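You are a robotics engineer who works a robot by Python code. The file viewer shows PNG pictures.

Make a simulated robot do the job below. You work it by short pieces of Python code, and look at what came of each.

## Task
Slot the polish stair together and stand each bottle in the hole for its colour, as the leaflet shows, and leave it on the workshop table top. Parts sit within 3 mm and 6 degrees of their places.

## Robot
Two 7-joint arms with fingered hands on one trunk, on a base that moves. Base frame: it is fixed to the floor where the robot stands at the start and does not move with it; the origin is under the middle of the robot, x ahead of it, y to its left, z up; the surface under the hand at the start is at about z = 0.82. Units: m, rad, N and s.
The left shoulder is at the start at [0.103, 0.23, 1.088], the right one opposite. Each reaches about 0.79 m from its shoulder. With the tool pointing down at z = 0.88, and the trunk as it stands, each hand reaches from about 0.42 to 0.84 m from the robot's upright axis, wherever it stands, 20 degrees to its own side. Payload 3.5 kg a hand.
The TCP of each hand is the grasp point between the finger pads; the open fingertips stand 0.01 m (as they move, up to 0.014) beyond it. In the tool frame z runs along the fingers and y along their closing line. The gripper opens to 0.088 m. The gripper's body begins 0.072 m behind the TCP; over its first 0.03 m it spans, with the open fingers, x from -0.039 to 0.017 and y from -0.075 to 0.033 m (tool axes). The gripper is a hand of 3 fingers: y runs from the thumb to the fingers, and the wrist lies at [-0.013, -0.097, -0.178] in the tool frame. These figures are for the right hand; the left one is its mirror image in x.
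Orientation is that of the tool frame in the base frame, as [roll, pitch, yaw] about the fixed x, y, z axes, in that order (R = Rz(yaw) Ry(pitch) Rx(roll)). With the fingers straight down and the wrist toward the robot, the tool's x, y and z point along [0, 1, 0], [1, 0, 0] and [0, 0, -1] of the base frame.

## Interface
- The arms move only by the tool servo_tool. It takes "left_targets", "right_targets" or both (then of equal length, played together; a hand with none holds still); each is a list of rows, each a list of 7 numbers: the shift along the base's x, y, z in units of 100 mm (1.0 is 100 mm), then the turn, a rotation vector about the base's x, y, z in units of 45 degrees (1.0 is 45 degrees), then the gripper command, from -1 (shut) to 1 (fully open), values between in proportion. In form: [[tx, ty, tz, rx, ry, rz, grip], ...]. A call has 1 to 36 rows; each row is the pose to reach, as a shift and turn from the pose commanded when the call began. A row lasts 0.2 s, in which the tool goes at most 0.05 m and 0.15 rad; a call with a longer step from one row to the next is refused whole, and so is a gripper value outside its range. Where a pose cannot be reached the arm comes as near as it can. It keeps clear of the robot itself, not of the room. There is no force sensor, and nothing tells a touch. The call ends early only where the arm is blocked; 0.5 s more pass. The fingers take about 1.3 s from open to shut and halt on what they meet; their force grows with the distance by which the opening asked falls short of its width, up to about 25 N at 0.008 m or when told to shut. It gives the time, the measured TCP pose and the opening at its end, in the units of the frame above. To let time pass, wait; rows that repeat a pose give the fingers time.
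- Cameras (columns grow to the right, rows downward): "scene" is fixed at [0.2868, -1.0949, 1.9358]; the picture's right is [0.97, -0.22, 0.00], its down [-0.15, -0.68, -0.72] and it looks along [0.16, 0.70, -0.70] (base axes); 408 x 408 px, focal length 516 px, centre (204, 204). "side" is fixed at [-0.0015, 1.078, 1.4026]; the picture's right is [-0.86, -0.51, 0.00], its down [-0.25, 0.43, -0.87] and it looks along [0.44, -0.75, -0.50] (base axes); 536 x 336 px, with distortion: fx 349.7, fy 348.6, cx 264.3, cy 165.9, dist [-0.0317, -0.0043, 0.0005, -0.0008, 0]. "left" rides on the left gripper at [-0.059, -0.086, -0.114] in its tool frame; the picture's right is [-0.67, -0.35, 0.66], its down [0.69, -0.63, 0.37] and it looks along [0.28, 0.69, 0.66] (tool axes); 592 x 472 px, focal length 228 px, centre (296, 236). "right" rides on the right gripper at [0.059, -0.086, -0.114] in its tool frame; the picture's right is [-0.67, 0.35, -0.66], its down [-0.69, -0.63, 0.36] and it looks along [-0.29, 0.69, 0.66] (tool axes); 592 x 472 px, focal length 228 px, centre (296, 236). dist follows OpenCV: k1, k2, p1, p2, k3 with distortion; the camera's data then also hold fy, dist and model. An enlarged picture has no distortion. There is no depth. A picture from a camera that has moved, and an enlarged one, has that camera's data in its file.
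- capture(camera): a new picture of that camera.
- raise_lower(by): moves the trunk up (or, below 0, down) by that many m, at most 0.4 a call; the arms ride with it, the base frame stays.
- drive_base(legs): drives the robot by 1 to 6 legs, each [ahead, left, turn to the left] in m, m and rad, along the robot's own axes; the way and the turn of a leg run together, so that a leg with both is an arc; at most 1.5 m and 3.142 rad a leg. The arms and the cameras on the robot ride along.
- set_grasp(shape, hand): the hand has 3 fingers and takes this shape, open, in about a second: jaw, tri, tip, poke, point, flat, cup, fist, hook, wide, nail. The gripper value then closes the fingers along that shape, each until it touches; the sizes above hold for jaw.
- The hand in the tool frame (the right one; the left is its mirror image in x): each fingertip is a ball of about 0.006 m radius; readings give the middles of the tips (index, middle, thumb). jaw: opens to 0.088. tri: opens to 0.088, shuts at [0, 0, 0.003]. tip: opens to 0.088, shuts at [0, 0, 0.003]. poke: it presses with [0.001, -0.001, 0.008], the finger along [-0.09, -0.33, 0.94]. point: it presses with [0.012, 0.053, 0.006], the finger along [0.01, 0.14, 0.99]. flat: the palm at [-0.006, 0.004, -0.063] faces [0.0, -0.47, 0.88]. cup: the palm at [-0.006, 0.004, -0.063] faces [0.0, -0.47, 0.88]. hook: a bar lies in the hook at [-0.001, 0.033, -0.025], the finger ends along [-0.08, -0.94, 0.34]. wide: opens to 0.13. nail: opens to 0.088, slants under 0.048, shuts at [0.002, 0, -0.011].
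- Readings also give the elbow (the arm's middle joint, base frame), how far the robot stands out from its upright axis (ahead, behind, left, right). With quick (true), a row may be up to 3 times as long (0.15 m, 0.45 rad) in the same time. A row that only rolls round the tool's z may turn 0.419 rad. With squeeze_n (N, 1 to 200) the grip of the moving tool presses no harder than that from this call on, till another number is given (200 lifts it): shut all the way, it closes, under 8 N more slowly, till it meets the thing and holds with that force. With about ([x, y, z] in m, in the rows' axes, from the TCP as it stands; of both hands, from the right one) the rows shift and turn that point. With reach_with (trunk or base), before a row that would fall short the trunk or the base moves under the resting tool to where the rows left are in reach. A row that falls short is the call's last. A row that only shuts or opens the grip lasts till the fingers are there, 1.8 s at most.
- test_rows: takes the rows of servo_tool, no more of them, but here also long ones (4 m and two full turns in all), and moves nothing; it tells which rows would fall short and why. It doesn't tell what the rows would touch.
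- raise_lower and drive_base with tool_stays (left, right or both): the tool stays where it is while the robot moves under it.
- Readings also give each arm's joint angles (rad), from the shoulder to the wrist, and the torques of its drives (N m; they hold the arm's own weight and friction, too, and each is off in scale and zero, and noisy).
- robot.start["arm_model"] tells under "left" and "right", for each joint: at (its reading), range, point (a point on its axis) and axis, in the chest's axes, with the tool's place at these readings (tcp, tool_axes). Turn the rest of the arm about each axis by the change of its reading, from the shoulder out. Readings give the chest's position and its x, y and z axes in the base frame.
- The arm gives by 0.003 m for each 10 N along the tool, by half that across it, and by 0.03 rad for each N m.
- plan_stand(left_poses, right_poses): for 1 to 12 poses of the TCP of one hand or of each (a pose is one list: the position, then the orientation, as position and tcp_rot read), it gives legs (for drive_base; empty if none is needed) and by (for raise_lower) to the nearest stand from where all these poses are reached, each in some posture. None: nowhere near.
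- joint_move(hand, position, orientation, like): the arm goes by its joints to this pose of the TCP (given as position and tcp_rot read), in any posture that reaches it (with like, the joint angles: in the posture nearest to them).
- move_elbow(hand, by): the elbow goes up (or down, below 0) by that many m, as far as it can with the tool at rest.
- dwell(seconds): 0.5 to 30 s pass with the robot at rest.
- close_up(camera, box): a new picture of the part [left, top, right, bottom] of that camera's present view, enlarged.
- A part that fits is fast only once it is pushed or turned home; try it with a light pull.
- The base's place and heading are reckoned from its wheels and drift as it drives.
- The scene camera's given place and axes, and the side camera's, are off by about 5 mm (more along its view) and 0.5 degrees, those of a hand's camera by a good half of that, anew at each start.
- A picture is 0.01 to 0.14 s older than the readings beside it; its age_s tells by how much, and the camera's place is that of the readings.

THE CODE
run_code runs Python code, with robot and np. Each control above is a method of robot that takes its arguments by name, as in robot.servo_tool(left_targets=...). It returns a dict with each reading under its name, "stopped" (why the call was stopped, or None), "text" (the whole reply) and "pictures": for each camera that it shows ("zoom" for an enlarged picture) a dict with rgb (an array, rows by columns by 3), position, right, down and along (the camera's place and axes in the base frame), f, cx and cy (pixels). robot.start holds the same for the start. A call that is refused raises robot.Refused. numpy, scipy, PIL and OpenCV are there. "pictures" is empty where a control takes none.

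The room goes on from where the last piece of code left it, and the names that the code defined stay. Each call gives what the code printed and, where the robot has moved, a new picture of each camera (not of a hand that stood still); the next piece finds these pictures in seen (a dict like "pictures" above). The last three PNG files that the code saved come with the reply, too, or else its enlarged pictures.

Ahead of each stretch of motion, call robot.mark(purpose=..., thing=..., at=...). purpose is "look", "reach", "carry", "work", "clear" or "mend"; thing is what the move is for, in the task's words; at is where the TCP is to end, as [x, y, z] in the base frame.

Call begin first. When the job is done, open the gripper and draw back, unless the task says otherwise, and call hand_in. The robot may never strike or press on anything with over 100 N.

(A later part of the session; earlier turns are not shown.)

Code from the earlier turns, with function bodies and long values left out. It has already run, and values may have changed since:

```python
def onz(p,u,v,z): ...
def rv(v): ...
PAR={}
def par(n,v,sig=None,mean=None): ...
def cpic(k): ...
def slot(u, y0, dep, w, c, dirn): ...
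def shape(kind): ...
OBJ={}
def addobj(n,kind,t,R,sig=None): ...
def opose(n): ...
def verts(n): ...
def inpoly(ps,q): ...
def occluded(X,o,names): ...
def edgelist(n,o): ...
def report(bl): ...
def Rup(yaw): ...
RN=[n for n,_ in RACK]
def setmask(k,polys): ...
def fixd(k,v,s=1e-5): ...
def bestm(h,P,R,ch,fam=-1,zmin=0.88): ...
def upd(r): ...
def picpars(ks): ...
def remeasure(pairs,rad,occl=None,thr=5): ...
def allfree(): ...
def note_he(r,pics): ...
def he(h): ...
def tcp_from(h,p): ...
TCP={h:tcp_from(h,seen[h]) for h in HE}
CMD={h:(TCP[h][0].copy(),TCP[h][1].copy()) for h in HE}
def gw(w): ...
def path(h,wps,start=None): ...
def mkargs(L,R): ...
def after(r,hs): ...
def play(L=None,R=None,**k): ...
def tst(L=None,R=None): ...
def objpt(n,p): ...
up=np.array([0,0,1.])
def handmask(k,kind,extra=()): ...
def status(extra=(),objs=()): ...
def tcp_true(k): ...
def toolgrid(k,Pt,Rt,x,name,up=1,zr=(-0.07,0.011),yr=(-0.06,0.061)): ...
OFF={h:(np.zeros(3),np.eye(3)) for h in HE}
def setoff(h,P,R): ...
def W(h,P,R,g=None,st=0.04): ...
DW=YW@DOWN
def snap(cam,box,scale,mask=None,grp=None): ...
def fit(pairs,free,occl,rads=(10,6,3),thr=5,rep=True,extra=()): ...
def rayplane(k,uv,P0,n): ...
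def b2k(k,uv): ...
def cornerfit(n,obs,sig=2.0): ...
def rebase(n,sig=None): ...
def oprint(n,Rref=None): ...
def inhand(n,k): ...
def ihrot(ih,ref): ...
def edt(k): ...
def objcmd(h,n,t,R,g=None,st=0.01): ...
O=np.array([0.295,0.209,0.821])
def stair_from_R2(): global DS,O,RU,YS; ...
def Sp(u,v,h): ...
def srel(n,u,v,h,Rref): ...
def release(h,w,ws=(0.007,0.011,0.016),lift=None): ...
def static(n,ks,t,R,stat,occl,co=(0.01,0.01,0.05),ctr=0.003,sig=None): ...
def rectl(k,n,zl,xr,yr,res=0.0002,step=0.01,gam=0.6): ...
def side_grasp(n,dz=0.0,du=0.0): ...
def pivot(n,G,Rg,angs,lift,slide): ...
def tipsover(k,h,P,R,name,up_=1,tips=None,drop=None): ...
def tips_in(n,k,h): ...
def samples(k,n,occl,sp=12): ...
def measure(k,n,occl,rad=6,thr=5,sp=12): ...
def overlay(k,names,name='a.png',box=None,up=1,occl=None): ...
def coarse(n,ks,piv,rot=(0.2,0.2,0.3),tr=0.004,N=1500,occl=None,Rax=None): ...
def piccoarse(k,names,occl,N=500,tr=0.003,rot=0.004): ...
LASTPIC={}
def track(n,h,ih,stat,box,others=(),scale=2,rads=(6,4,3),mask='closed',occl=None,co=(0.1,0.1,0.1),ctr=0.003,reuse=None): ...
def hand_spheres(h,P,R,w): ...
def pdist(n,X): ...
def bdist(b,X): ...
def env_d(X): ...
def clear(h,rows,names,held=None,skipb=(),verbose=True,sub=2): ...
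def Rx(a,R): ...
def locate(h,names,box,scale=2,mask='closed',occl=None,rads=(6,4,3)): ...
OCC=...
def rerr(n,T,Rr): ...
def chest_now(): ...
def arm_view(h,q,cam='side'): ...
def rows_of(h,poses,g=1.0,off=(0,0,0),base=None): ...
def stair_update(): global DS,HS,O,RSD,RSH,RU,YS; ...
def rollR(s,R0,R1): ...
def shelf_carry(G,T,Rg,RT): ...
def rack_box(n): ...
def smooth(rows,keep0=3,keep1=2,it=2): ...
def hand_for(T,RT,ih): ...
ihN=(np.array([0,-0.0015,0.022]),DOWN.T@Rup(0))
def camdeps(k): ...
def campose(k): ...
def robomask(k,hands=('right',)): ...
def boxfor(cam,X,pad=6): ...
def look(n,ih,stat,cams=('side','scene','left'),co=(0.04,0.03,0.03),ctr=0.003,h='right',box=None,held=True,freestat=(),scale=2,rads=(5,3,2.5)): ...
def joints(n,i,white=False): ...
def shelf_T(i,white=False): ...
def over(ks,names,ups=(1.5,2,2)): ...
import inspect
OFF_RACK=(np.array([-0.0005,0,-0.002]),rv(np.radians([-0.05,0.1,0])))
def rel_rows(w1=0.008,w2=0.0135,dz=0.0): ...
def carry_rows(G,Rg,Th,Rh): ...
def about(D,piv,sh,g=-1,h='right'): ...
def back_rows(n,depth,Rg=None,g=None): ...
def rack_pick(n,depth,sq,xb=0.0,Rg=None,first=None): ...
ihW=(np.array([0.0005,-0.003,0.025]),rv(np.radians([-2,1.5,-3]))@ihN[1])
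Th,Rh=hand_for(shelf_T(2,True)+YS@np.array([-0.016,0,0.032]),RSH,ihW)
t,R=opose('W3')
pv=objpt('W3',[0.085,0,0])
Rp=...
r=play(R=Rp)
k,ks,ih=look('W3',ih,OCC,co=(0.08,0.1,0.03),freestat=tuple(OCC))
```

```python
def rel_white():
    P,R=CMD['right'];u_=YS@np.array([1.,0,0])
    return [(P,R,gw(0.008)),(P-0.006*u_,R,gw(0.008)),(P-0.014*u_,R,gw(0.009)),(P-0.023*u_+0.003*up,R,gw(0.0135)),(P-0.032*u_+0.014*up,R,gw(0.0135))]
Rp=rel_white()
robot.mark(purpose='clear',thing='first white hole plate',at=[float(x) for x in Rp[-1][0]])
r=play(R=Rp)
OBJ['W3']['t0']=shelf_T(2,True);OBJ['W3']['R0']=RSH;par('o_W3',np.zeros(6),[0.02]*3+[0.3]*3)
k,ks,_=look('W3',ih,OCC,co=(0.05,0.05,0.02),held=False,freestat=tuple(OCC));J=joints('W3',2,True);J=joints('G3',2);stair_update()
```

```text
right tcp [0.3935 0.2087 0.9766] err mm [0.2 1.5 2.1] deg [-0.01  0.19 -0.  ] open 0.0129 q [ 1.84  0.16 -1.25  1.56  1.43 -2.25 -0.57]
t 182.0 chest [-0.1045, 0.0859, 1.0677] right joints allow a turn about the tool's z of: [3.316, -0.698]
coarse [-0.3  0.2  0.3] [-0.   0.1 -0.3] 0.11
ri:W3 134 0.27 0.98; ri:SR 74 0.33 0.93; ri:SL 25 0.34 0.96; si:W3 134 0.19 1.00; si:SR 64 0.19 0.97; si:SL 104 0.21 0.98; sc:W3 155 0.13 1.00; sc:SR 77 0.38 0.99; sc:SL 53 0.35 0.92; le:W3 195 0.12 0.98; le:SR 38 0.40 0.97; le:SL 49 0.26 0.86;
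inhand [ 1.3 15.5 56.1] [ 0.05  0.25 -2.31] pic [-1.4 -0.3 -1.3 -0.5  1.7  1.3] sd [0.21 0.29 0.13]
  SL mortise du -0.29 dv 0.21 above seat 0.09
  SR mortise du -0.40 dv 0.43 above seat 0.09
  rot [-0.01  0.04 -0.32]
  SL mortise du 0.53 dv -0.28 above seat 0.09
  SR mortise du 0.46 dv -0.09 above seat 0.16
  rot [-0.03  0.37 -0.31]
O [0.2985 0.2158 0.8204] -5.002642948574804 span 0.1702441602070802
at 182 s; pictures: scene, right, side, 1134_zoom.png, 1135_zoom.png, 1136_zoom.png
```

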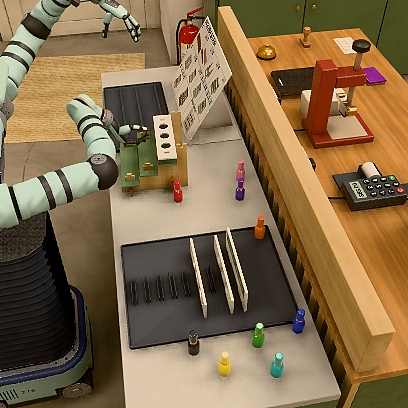

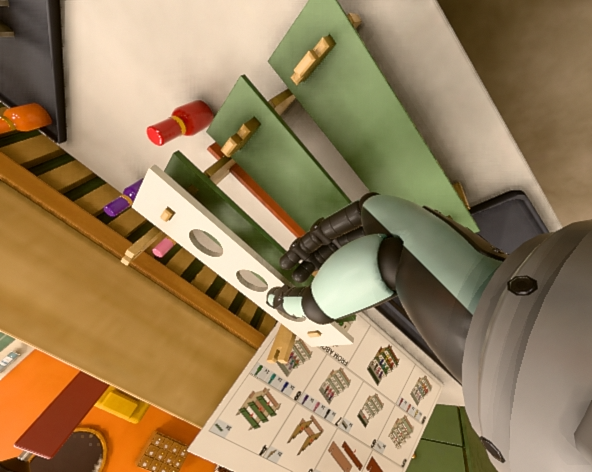

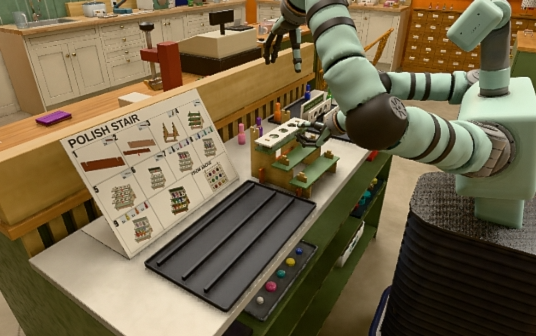

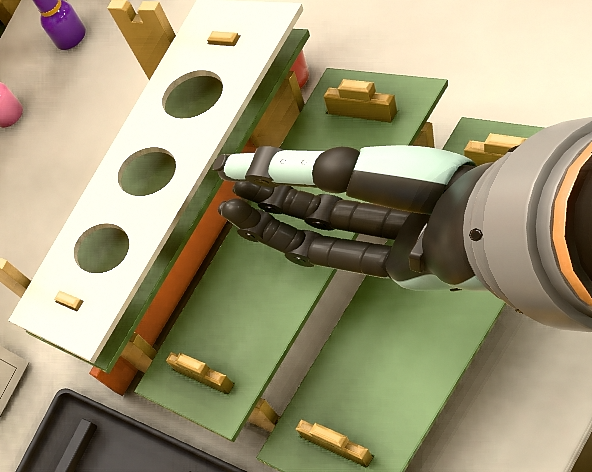

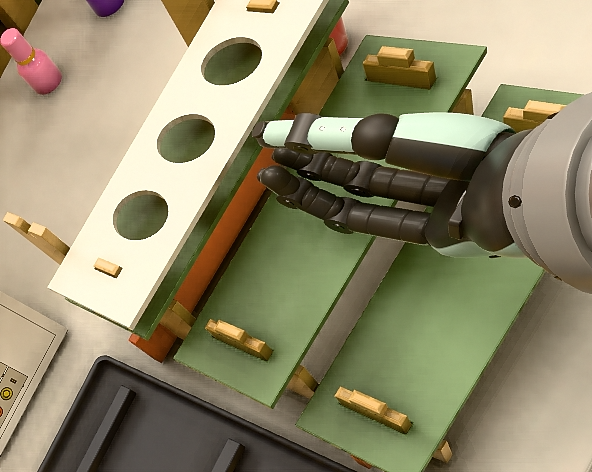

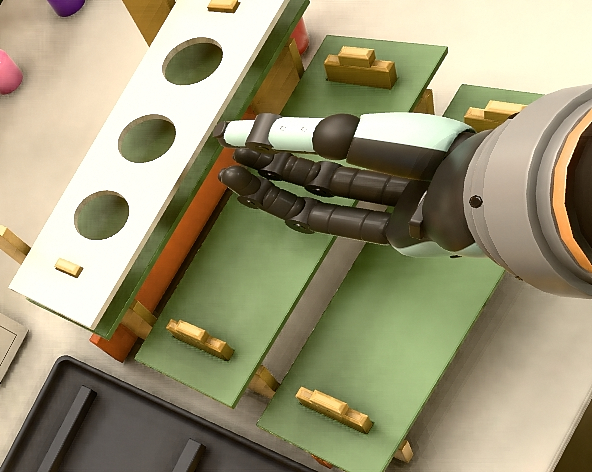

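```python
OCC.append('W3')
G,Rp=back_rows('w2',0.0065,g=gw(0.016));print(G,len(Rp));s=tst(R=Rp);print(s);o=clear('right',Rp,OCC+RN)
if 'every row' in s and o[0][0]>5:
    robot.mark(purpose='reach',thing='second white hole plate',at=[float(x) for x in G])
    r=play(R=Rp)
    G,r=rack_pick('w2',0.0065,9)
    kh2=snap('right',[40,200,340,440],3,None);PAR['pic_'+kh2]=PAR['pic_'+LASTPIC['right']].copy();overlay(kh2,RN,'a.png')
```

```text
[ 0.4493 -0.274   0.8778] 29
every row is in reach
clear [(np.float64(14.9), 'w2', 'hand', 'row29', 's24'), (np.float64(18.5), 'W3', 'hand', 'row1', 's0')]
right tcp [ 0.4508 -0.2735  0.9013] err mm [ 2.   0.4 -0.5] deg [-0.18 -0.13  0.22] open 0.0141 q [ 1.21  1.47 -0.91  1.76  1.53 -1.23  1.09]
t 188.8 chest [-0.105, 0.0861, 1.0696] right joints allow a turn about the tool's z of: [1.396, -1.92]
('ri225', 'w2') 156 / 168 med 0.16 inl 0.99 | ('ri225', 'w3') 103 / 111 med 0.17 inl 0.97 | ('ri225', 'sign') 41 / 44 med 0.36 inl 1.00 | 
ri225 true tcp [ 0.4493 -0.2742  0.9022] pic [-1.5 -0.5  0.9 -0.2 -0.5 -2. ]
off right [-0.5  0.2 -0.5] [0.16 0.18 0.11]
pre [ 0.  -0.2 24.5]
right tcp [ 0.4508 -0.2733  0.8773] err mm [1.6 0.6 0.1] deg [-0.17  0.11  0.23] open 0.0141 q [ 1.17  1.45 -0.92  1.75  1.48 -1.19  1.09]
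t 190.1 chest [-0.1049, 0.0861, 1.0696] right joints allow a turn about the tool's z of: [1.396, -2.094]
('ri226', 'w2') 154 / 164 med 0.12 inl 1.00 | ('ri226', 'w3') 103 / 109 med 0.20 inl 0.97 | ('ri226', 'sign') 38 / 41 med 0.43 inl 1.00 | 
ri226 true tcp [ 0.4496 -0.2738  0.878 ] pic [-1.1 -0.4  0.7 -0.4  1.  -0.5]
off right [-0.4 -0.1 -0.8] [-0.16  0.2   0.2 ]
at [0.3 0.2 0.2]
tips in part frame [array([ 6. , 20.8, 13.3]), array([-8.7, 21.6, 14.6]), array([  0.4,  21.3, -14.3])]
right tcp [ 0.4496 -0.2732  0.8779] err mm [0.6 0.8 0.9] deg [-0.17 -0.01 -0.15] open 0.0 q [ 1.17  1.45 -0.92  1.76  1.46 -1.18  1.11]
t 191.4 chest [-0.105, 0.0863, 1.0696] right joints allow a turn about the tool's z of: [1.396, -2.094]
[[0.0053, 0.0034, 0.0041], [-0.0086, 0.0065, 0.0019], [-0.0006, -0.0094, 0.0032]]
at 191 s; pictures: scene, right, side, a.png
```

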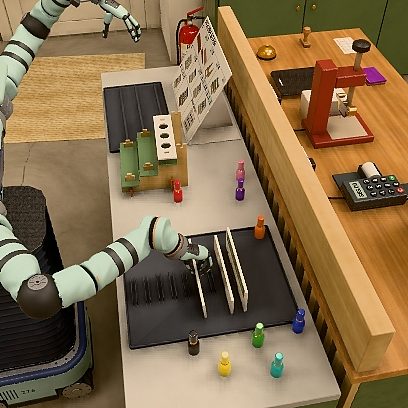

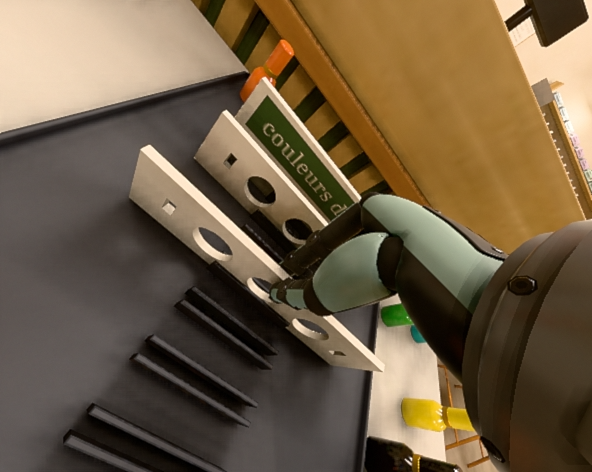

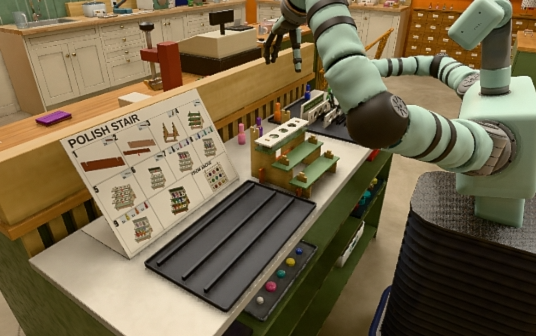

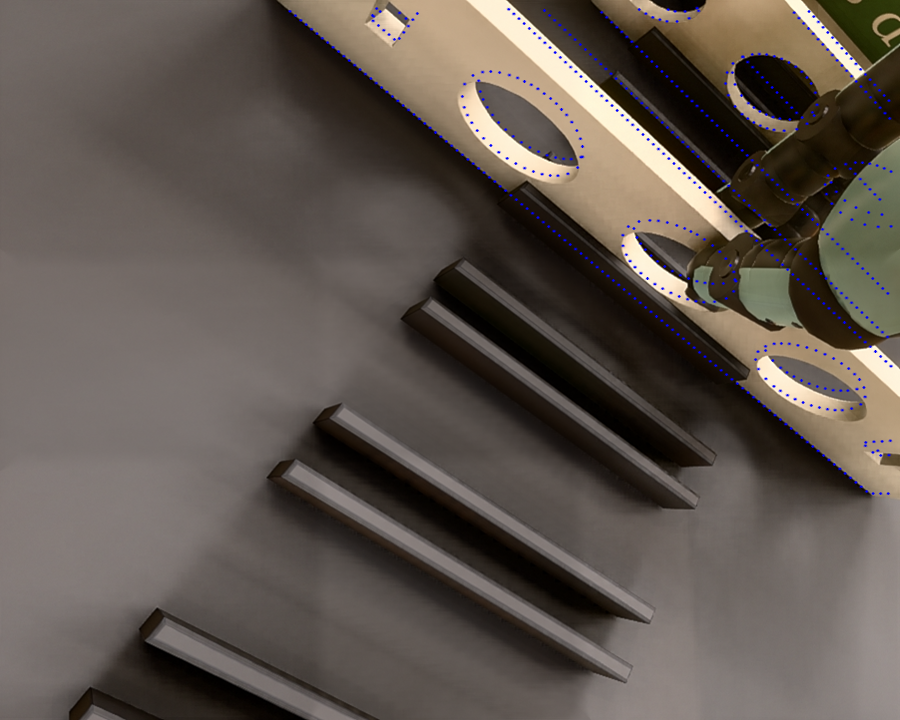

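```python
p=cpic(kh2)
A=onz(p,(433,277),0.825);B=onz(p,(401,318),0.825);print(A,B,(A-B)*1000)
for z in(0.833,0.835,0.837,0.839): print(z,onz(p,(461,259),z),onz(p,(430,298),z))
OFF['right']=OFF_RACK
RN.remove('w2');ihW=(np.array([0.0002,-0.0034,0.0242]),rv(np.radians([-0.5,1.3,-3]))@ihN[1])
Th,Rh=hand_for(shelf_T(1,True)+YS@np.array([-0.016,0,0.030]),RSH,ihW)
Rp=carry_rows(G,DW,Th,Rh);print(len(Rp),Th);s=tst(R=Rp);print(s);o=clear('right',Rp,OCC+RN,held=('white',ihW,0.006))
if 'every row' in s and len(Rp)<=36 and min(x[0] for x in o if x[1]!='table')>6:
    robot.mark(purpose='carry',thing='second white hole plate',at=[float(x) for x in hand_for(shelf_T(1,True),RSH,ihW)[0]])
    r=play(R=Rp);print(r['right_fingertips'])
    addobj('W2','white',shelf_T(1,True),RSH);OBJ['W2']['Rref']=RSH;LASTPIC.pop('right',None)
    k,ks,ih=look('W2',ihW,OCC,co=(0.12,0.14,0.1),ctr=0.004);joints('W2',1,True)
    over([k]+ks,['W2']+OCC)
```

```text
Traceback (most recent call last):
  File "code112", line 2, in <module>
    A=onz(p,(433,277),0.825);B=onz(p,(401,318),0.825);print(A,B,(A-B)*1000)
TypeError: onz() missing 1 required positional argument: 'z'
at 191 s; pictures: none, as the robot has not moved
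```

```python
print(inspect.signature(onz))
A=onz(p,433,277,0.825);B=onz(p,401,318,0.825);print(A,B,(A-B)*1000)
for z in(0.833,0.835,0.837,0.839): print(z,onz(p,461,259,z),onz(p,430,298,z))
OFF['right']=OFF_RACK
RN.remove('w2');ihW=(np.array([0.0002,-0.0034,0.0242]),rv(np.radians([-0.5,1.3,-3]))@ihN[1])
Th,Rh=hand_for(shelf_T(1,True)+YS@np.array([-0.016,0,0.030]),RSH,ihW)
Rp=carry_rows(G,DW,Th,Rh);print(len(Rp),Th);s=tst(R=Rp);print(s);o=clear('right',Rp,OCC+RN,held=('white',ihW,0.006))
if 'every row' in s and len(Rp)<=36 and min(x[0] for x in o if x[1]!='table')>6:
    robot.mark(purpose='carry',thing='second white hole plate',at=[float(x) for x in hand_for(shelf_T(1,True),RSH,ihW)[0]])
    r=play(R=Rp);print(r['right_fingertips'])
    addobj('W2','white',shelf_T(1,True),RSH);OBJ['W2']['Rref']=RSH;LASTPIC.pop('right',None)
    k,ks,ih=look('W2',ihW,OCC,co=(0.12,0.14,0.1),ctr=0.004);joints('W2',1,True)
    over([k]+ks,['W2']+OCC)
```

```text
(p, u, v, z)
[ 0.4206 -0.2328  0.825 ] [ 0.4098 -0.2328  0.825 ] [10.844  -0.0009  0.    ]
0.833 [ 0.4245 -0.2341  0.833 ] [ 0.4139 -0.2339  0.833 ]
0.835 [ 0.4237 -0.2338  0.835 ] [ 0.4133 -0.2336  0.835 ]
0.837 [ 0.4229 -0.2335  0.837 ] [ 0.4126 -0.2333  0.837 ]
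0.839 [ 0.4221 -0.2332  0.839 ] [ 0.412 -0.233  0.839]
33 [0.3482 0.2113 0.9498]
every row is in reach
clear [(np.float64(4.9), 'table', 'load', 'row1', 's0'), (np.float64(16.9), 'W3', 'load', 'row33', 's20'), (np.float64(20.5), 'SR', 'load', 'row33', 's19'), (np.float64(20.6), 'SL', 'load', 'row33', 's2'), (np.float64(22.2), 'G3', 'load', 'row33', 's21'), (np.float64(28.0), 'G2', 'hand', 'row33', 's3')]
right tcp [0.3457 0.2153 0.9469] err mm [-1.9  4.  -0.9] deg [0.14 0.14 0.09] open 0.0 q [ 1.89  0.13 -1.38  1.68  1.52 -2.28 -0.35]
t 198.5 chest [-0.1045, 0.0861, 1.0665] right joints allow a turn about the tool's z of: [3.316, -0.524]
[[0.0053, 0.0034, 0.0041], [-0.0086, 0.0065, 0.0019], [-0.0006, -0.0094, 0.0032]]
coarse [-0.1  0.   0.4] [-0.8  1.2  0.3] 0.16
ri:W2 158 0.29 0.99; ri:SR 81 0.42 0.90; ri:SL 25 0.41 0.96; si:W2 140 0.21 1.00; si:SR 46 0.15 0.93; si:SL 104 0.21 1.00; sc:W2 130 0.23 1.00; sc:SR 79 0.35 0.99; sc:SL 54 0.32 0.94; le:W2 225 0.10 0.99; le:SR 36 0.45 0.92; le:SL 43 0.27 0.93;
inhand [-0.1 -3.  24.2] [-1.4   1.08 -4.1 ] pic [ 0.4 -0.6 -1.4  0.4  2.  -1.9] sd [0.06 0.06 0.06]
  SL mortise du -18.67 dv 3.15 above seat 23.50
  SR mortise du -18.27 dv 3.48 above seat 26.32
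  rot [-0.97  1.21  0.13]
at 198 s; pictures: scene, right, side, a.png, b.png, c.png
```

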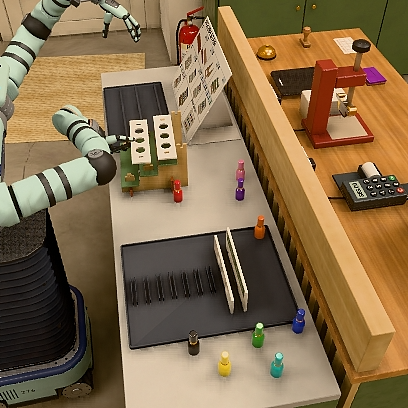

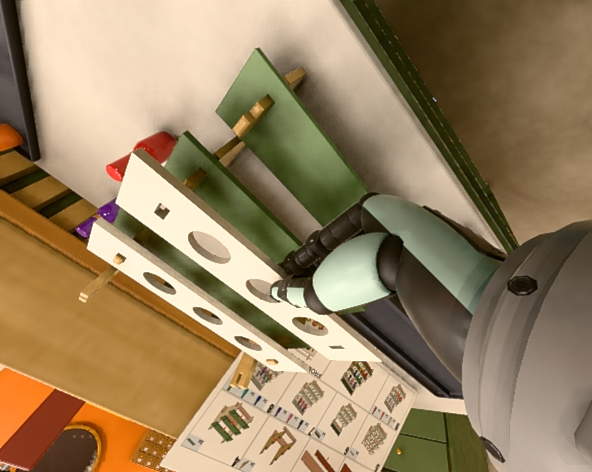

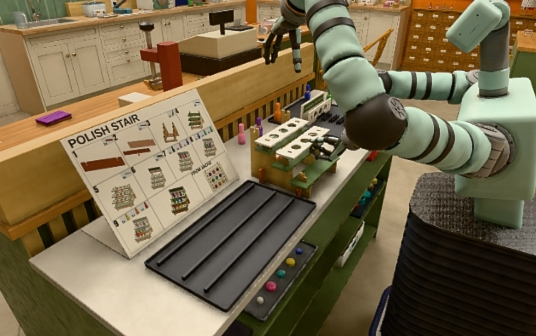

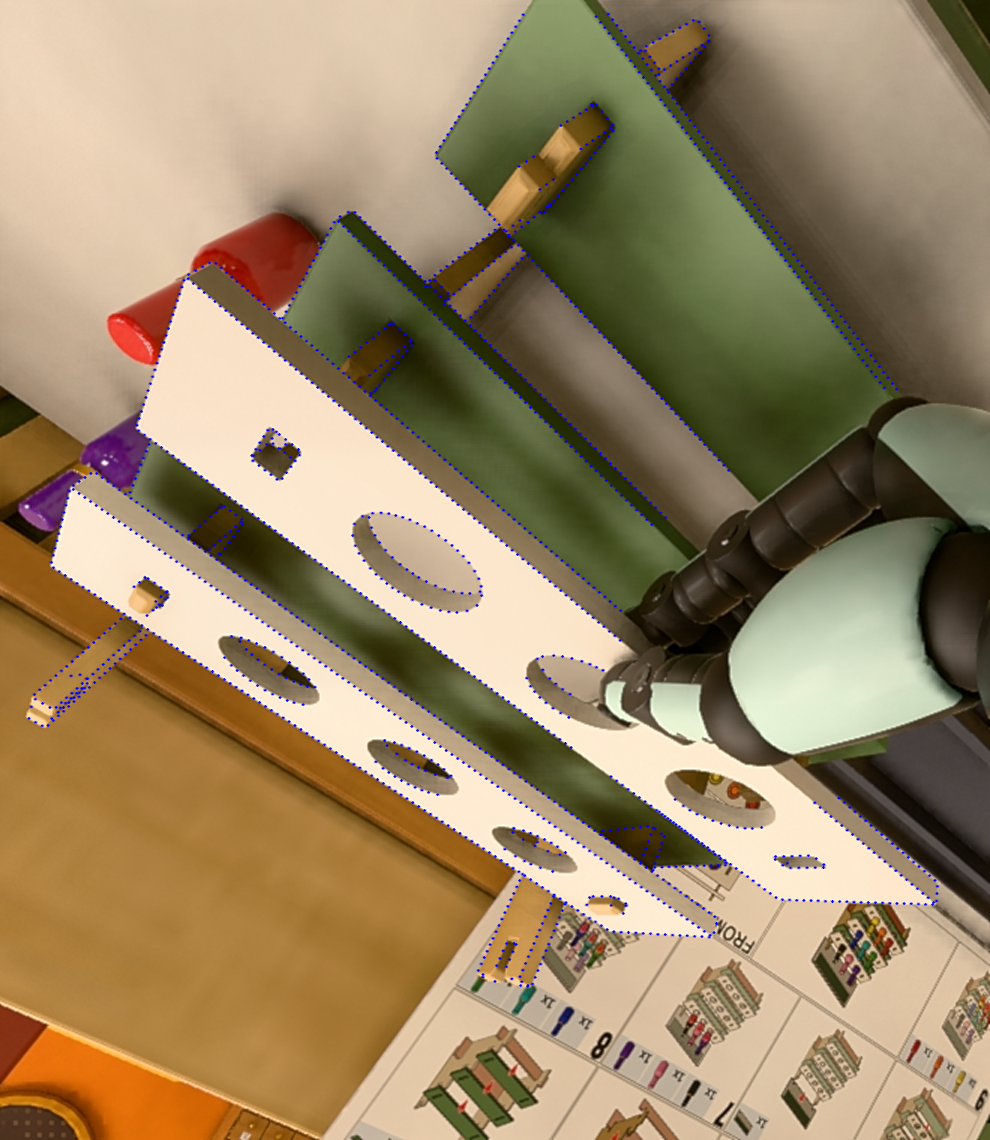

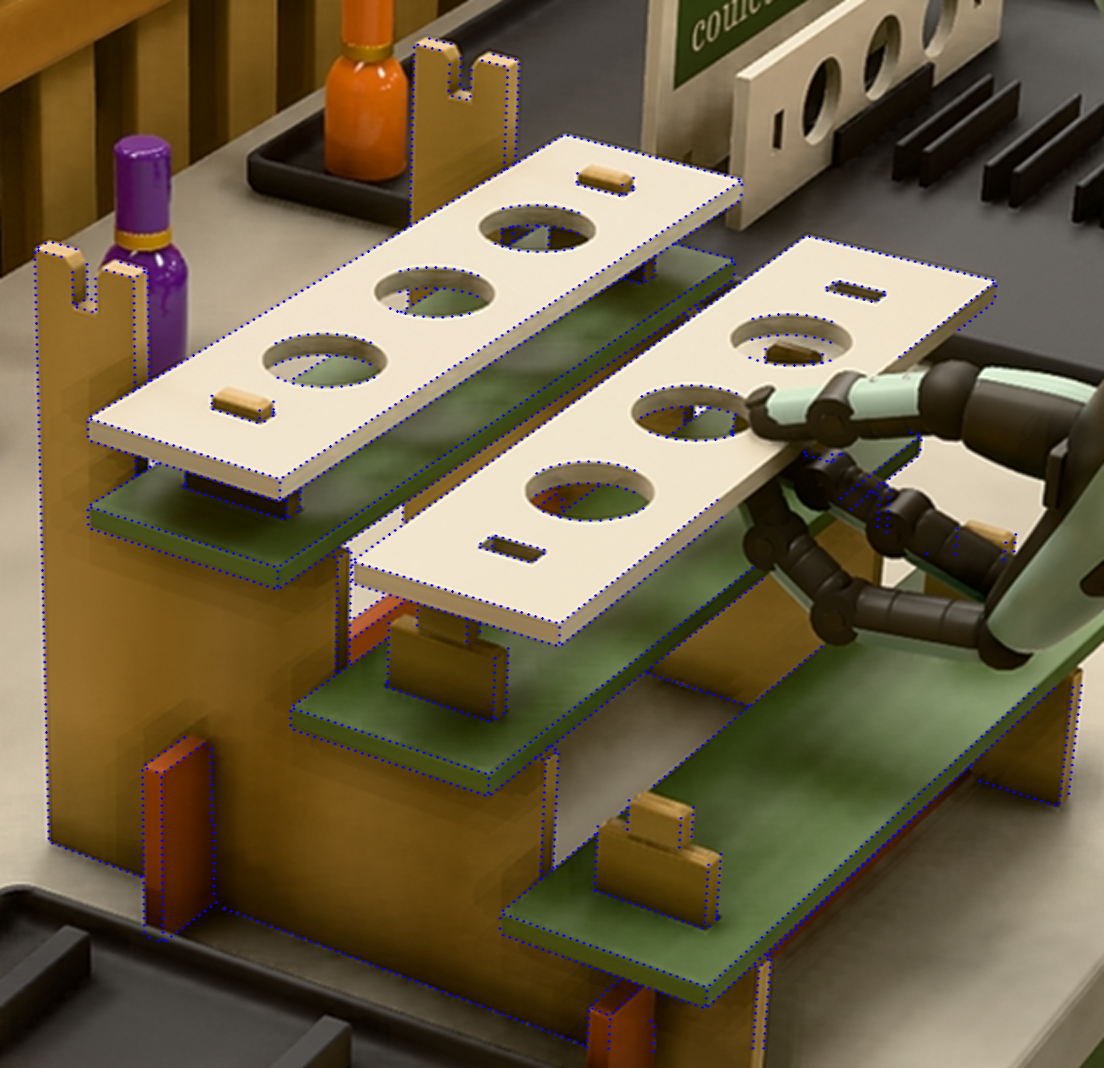

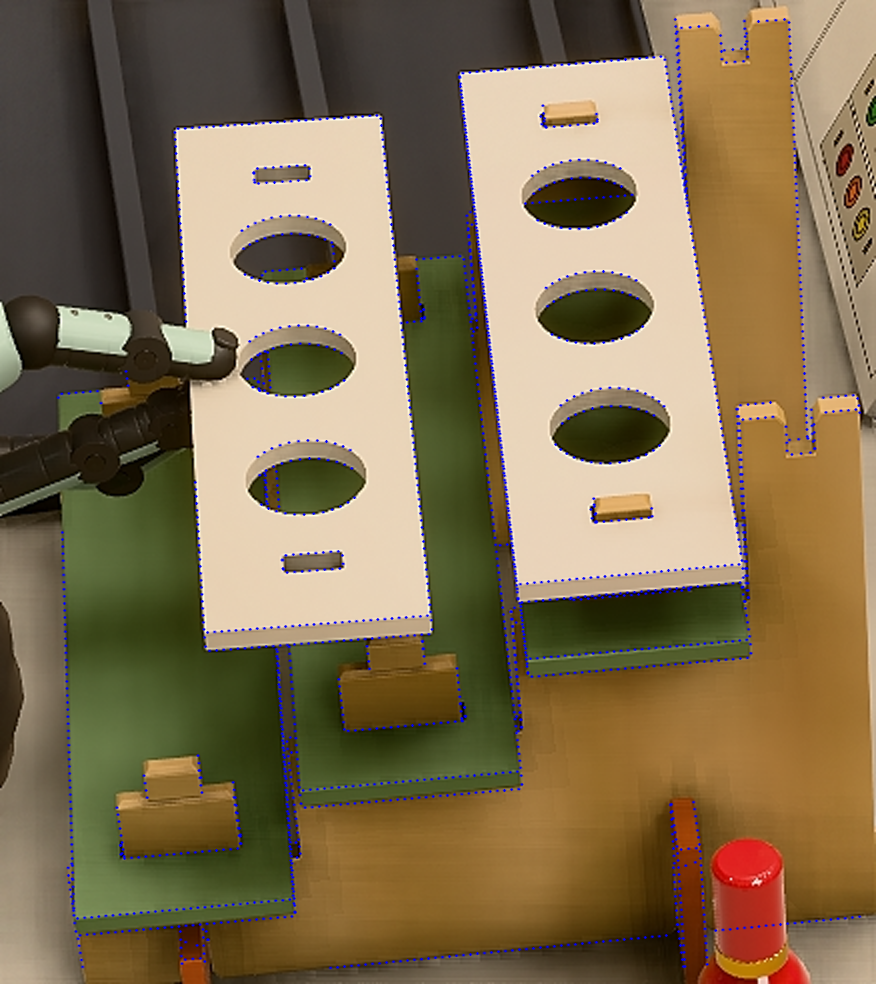

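```python
def objcmd2(h,n,t,R,g=None,st=0.01,e=(0.0008,0.0003,0.0006)):
    to,Ro=opose(n);D=R@Ro.T;return (np.array(t,float)+D@(TCP[h][0]-to)-np.array(e),D@CMD[h][1],g,st)
Rp=path('right',[objcmd2('right','W2',shelf_T(1,True)+YS@np.array([-0.004,0,0.019]),RSH,-1,0.009),objcmd2('right','W2',shelf_T(1,True)+YS@np.array([-0.0003,0,0.0145]),RSH,-1,0.003)])
r=play(R=Rp)
k,ks,ih=look('W2',ih,OCC);J=joints('W2',1,True)
```

```text
right tcp [0.3613 0.2106 0.9345] err mm [-1.5  0.4 -0.8] deg [-0.17  0.2   0.09] open 0.0 q [ 1.85  0.14 -1.4   1.66  1.42 -2.22 -0.4 ]
t 200.4 chest [-0.1045, 0.0859, 1.0665] right joints allow a turn about the tool's z of: [3.316, -0.524]
coarse [-0.2  0.1  0.3] [0.1 0.1 0. ] 0.13
ri:W2 159 0.29 0.99; ri:SR 74 0.40 0.93; ri:SL 28 0.28 0.96; si:W2 134 0.19 1.00; si:SR 52 0.17 0.96; si:SL 98 0.21 1.00; sc:W2 131 0.16 1.00; sc:SR 77 0.36 0.97; sc:SL 50 0.32 0.96; le:W2 218 0.13 0.99; le:SR 38 0.39 0.95; le:SL 39 0.31 0.90;
inhand [-0.2 -3.  24.1] [-1.39  1.02 -4.03] pic [-0.6  0.2 -0.4  1.1  1.1  0.7] sd [0.06 0.06 0.06]
  SL mortise du -4.05 dv 0.93 above seat 14.07
  SR mortise du -3.46 dv 1.20 above seat 14.59
  rot [-0.19 -0.04  0.2 ]
at 200 s; pictures: scene, right, side, 1189_zoom.png, 1190_zoom.png, 1191_zoom.png
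```

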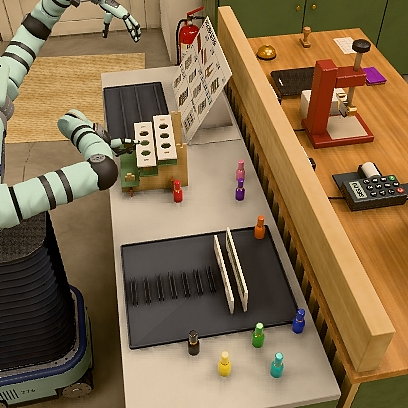

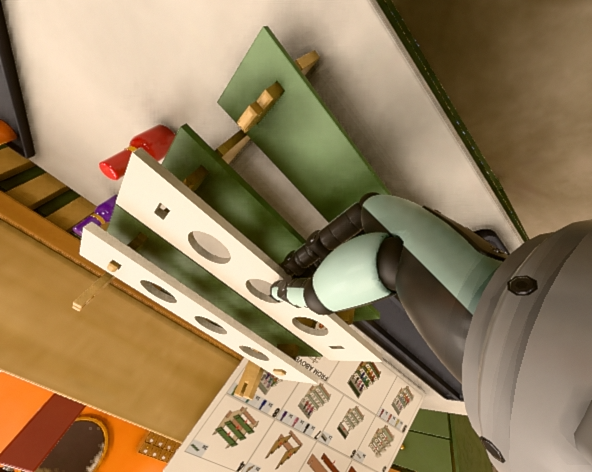

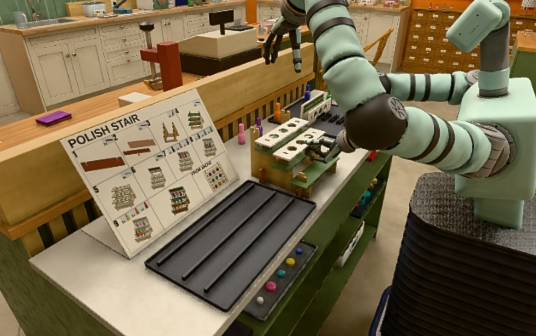

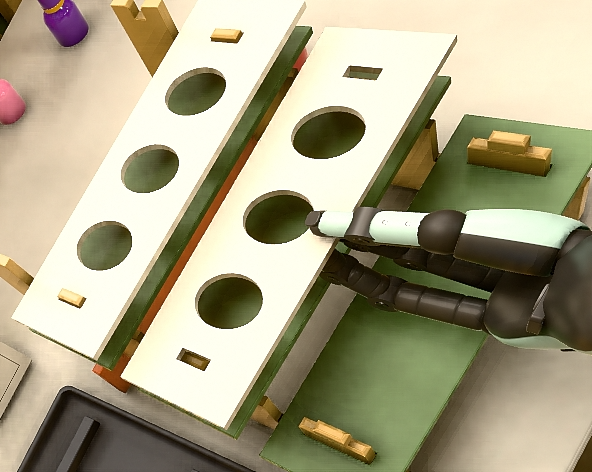

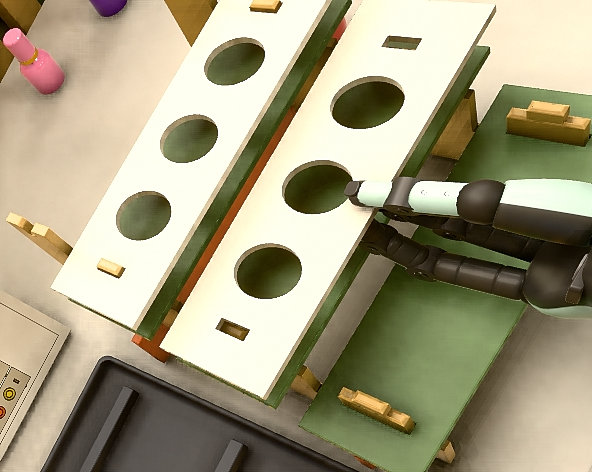

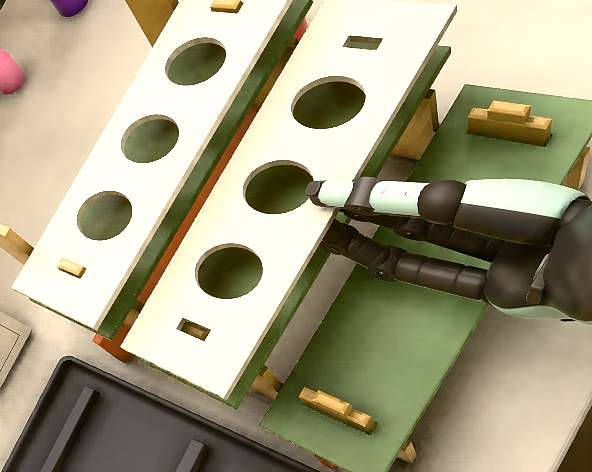

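```python
Rp=path('right',[objcmd('right','W2',shelf_T(1,True)+YS@np.array([-0.0005,0.0001,0.0122]),RSH,-1,0.002)])
r=play(R=Rp)
k,ks,ih=look('W2',ih,OCC);J=joints('W2',1,True)
```

```text
right tcp [0.3662 0.2102 0.9361] err mm [0.3 1.1 2.9] deg [-0.32  0.17  0.39] open 0.0 q [ 1.84  0.15 -1.4   1.65  1.41 -2.21 -0.42]
t 201.1 chest [-0.1045, 0.086, 1.0665] right joints allow a turn about the tool's z of: [3.316, -0.524]
coarse [-0.2 -0.   0.1] [-0.   0.1 -0.1] 0.13
ri:W2 157 0.28 0.99; ri:SR 80 0.43 0.91; ri:SL 29 0.34 0.93; si:W2 132 0.25 1.00; si:SR 50 0.14 0.96; si:SL 99 0.21 1.00; sc:W2 131 0.17 1.00; sc:SR 76 0.35 0.99; sc:SL 50 0.36 0.96; le:W2 214 0.11 0.98; le:SR 37 0.40 0.97; le:SL 39 0.28 0.87;
inhand [-0.2 -3.  24.1] [-1.41  1.02 -4.01] pic [-1.8  0.3 -2.  -0.2  0.8 -0.6] sd [0.06 0.06 0.06]
  SL mortise du -0.33 dv 0.69 above seat 13.95
  SR mortise du 0.35 dv 0.96 above seat 14.51
  rot [-0.21 -0.04  0.23]
at 201 s; pictures: scene, right, side, 1208_zoom.png, 1209_zoom.png, 1210_zoom.png
```

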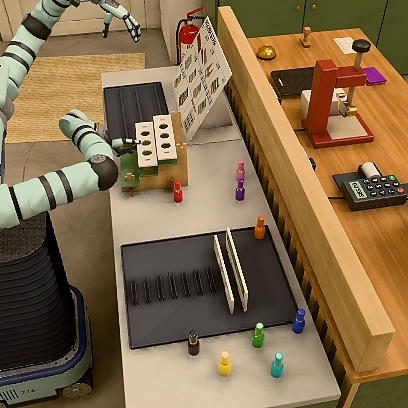

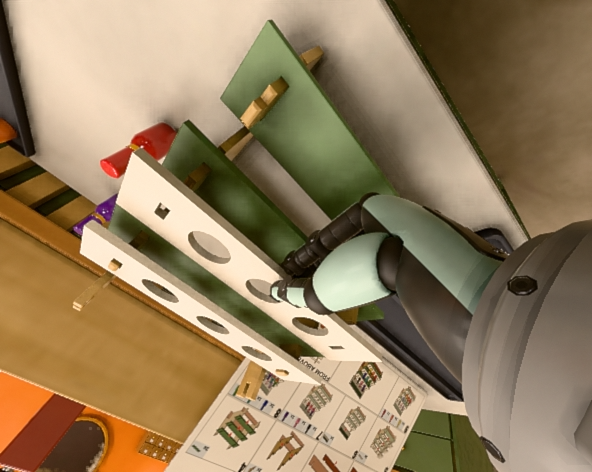

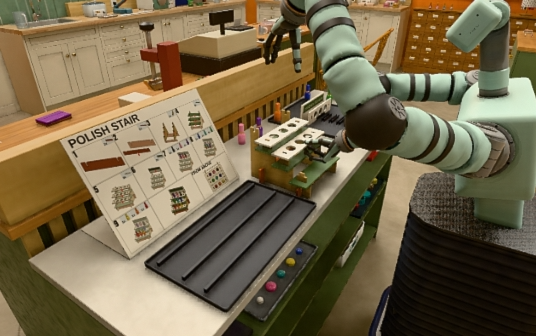

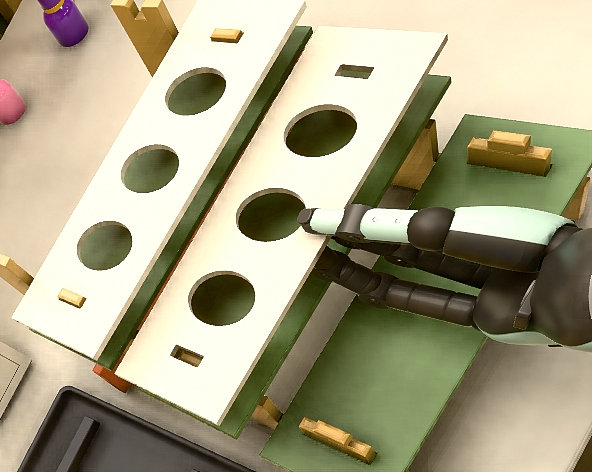

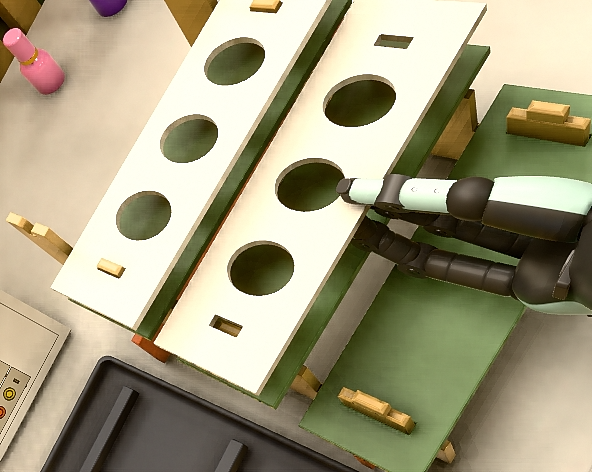

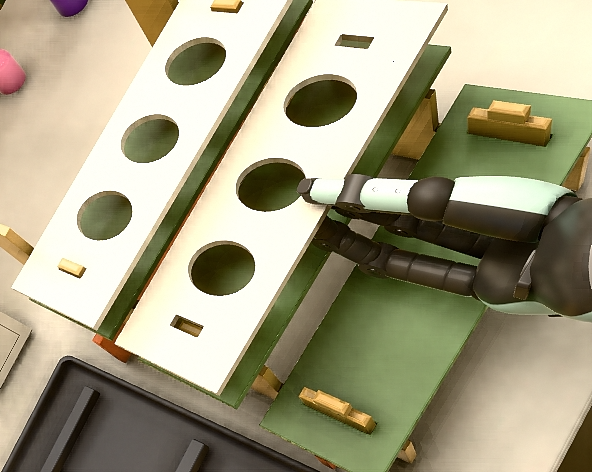

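```python
Rp=path('right',[objcmd('right','W2',shelf_T(1,True)+YS@np.array([0.0005,0,0.0125]),RSH,-1,0.004),objcmd('right','W2',shelf_T(1,True)+YS@np.array([0.0006,0,0.0058]),RSH,-1,0.003)])
r=play(R=Rp)
k,ks,ih=look('W2',ih,OCC,co=(0.08,0.14,0.04),freestat=tuple(OCC));J=joints('W2',1,True);print(r['right_fingertips'])
```

```text
right tcp [0.3656 0.2096 0.9271] err mm [-0.8  1.3  2.3] deg [-0.05  0.04  0.07] open 0.0 q [ 1.83  0.14 -1.41  1.64  1.39 -2.2  -0.4 ]
t 202.2 chest [-0.1046, 0.086, 1.0665] right joints allow a turn about the tool's z of: [3.316, -0.698]
coarse [-0.2 -0.   0.2] [ 0.3 -0.5  0.1] 0.15
ri:W2 154 0.31 0.99; ri:SR 74 0.42 0.97; ri:SL 38 0.34 0.89; si:W2 131 0.21 0.99; si:SR 55 0.17 0.93; si:SL 96 0.20 0.98; sc:W2 153 0.16 1.00; sc:SR 76 0.42 1.00; sc:SL 50 0.36 0.90; le:W2 212 0.15 0.99; le:SR 38 0.41 0.95; le:SL 40 0.31 0.95;
inhand [-0.3 -3.2 24. ] [-0.76  0.85 -3.67] pic [-1.   0.  -0.9 -0.4  2.3 -0.1] sd [0.21 0.28 0.12]
  SL mortise du 0.35 dv -0.37 above seat 7.27
  SR mortise du -0.07 dv -0.09 above seat 5.35
  rot [ 0.61 -0.69 -0.15]
[[0.0053, 0.0034, 0.0041], [-0.0086, 0.0065, 0.0019], [-0.0006, -0.0094, 0.0032]]
at 202 s; pictures: scene, right, side, 1227_zoom.png, 1228_zoom.png, 1229_zoom.png
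```

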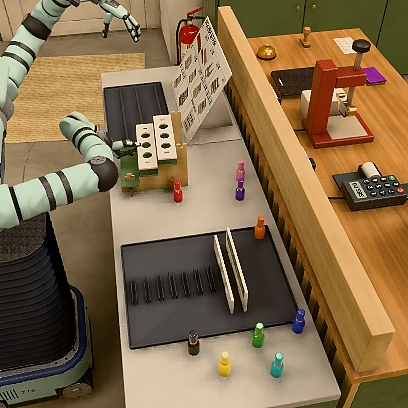

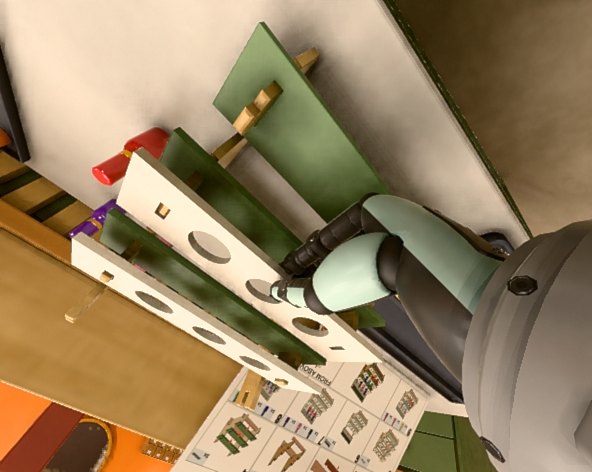

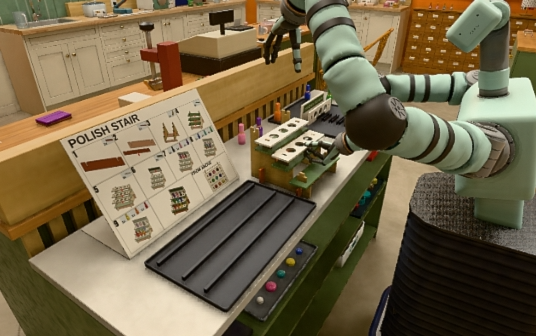

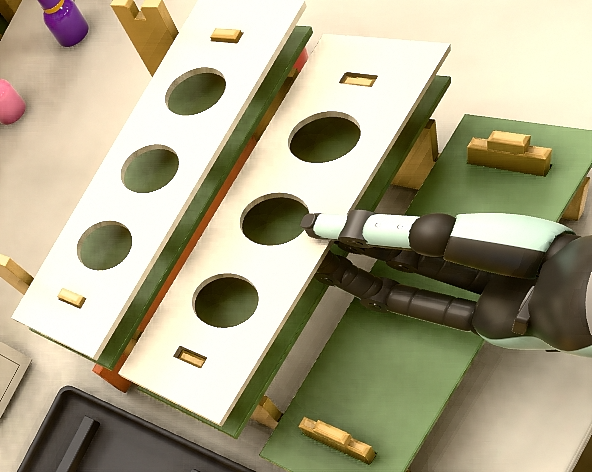

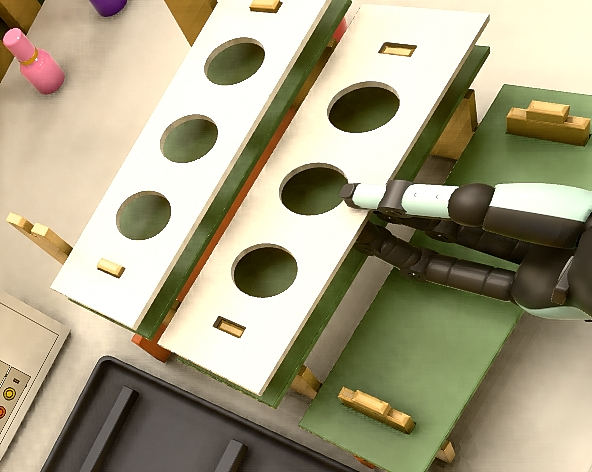

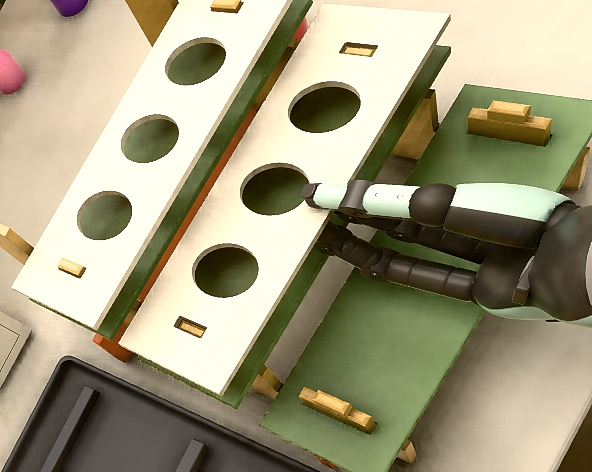

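```python
P0,R0=CMD['right'];P1=P0-0.0017*up
def rel_white(P,R):
    u_=YS@np.array([1.,0,0])
    return [(P,R,-1),(P,R,gw(0.008)),(P-0.006*u_,R,gw(0.008)),(P-0.014*u_,R,gw(0.009)),(P-0.023*u_+0.003*up,R,gw(0.0135)),(P-0.032*u_+0.014*up,R,gw(0.0135))]
Rp=rel_white(P1,R0)
robot.mark(purpose='clear',thing='second white hole plate',at=[float(x) for x in Rp[-1][0]])
r=play(R=Rp)
OBJ['W2']['t0']=shelf_T(1,True);OBJ['W2']['R0']=RSH;par('o_W2',np.zeros(6),[0.02]*3+[0.3]*3)
k,ks,_=look('W2',ih,OCC,co=(0.05,0.05,0.02),held=False,freestat=tuple(OCC));J=joints('W2',1,True);J=joints('W3',2,True);stair_update()
```

```text
right tcp [0.3361 0.2114 0.9389] err mm [1.6 0.3 1.8] deg [-0.24  0.19  0.11] open 0.0124 q [ 1.88  0.12 -1.41  1.71  1.52 -2.31 -0.26]
t 204.6 chest [-0.1048, 0.0861, 1.0665] right joints allow a turn about the tool's z of: [3.316, -0.524]
coarse [-0.3 -0.2  0.1] [ 0.   0.4 -0.1] 0.16
ri:W2 127 0.30 1.00; ri:SR 89 0.38 0.85; ri:SL 29 0.40 0.90; si:W2 137 0.19 0.99; si:SR 52 0.21 0.98; si:SL 92 0.17 1.00; sc:W2 134 0.17 1.00; sc:SR 75 0.50 0.93; sc:SL 54 0.23 0.94; le:W2 217 0.09 1.00; le:SR 41 0.41 0.88; le:SL 44 0.22 0.91;
inhand [ 2.  16.  53.1] [-1.52  0.83 -4.22] pic [-0.9  0.9 -0.4  1.9  2.4  0.5] sd [0.21 0.28 0.12]
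  SL mortise du -0.44 dv -0.29 above seat 0.00
  SR mortise du -0.42 dv -0.02 above seat -0.05
  rot [-0.02  0.22 -0.03]
  SL mortise du -0.34 dv 0.21 above seat 0.10
  SR mortise du -0.39 dv 0.45 above seat 0.02
  rot [ 0.    0.04 -0.05]
O [0.299  0.2157 0.8204] -5.041590478620774 span 0.17026415777398288
at 205 s; pictures: scene, right, side, 1246_zoom.png, 1247_zoom.png, 1248_zoom.png
```

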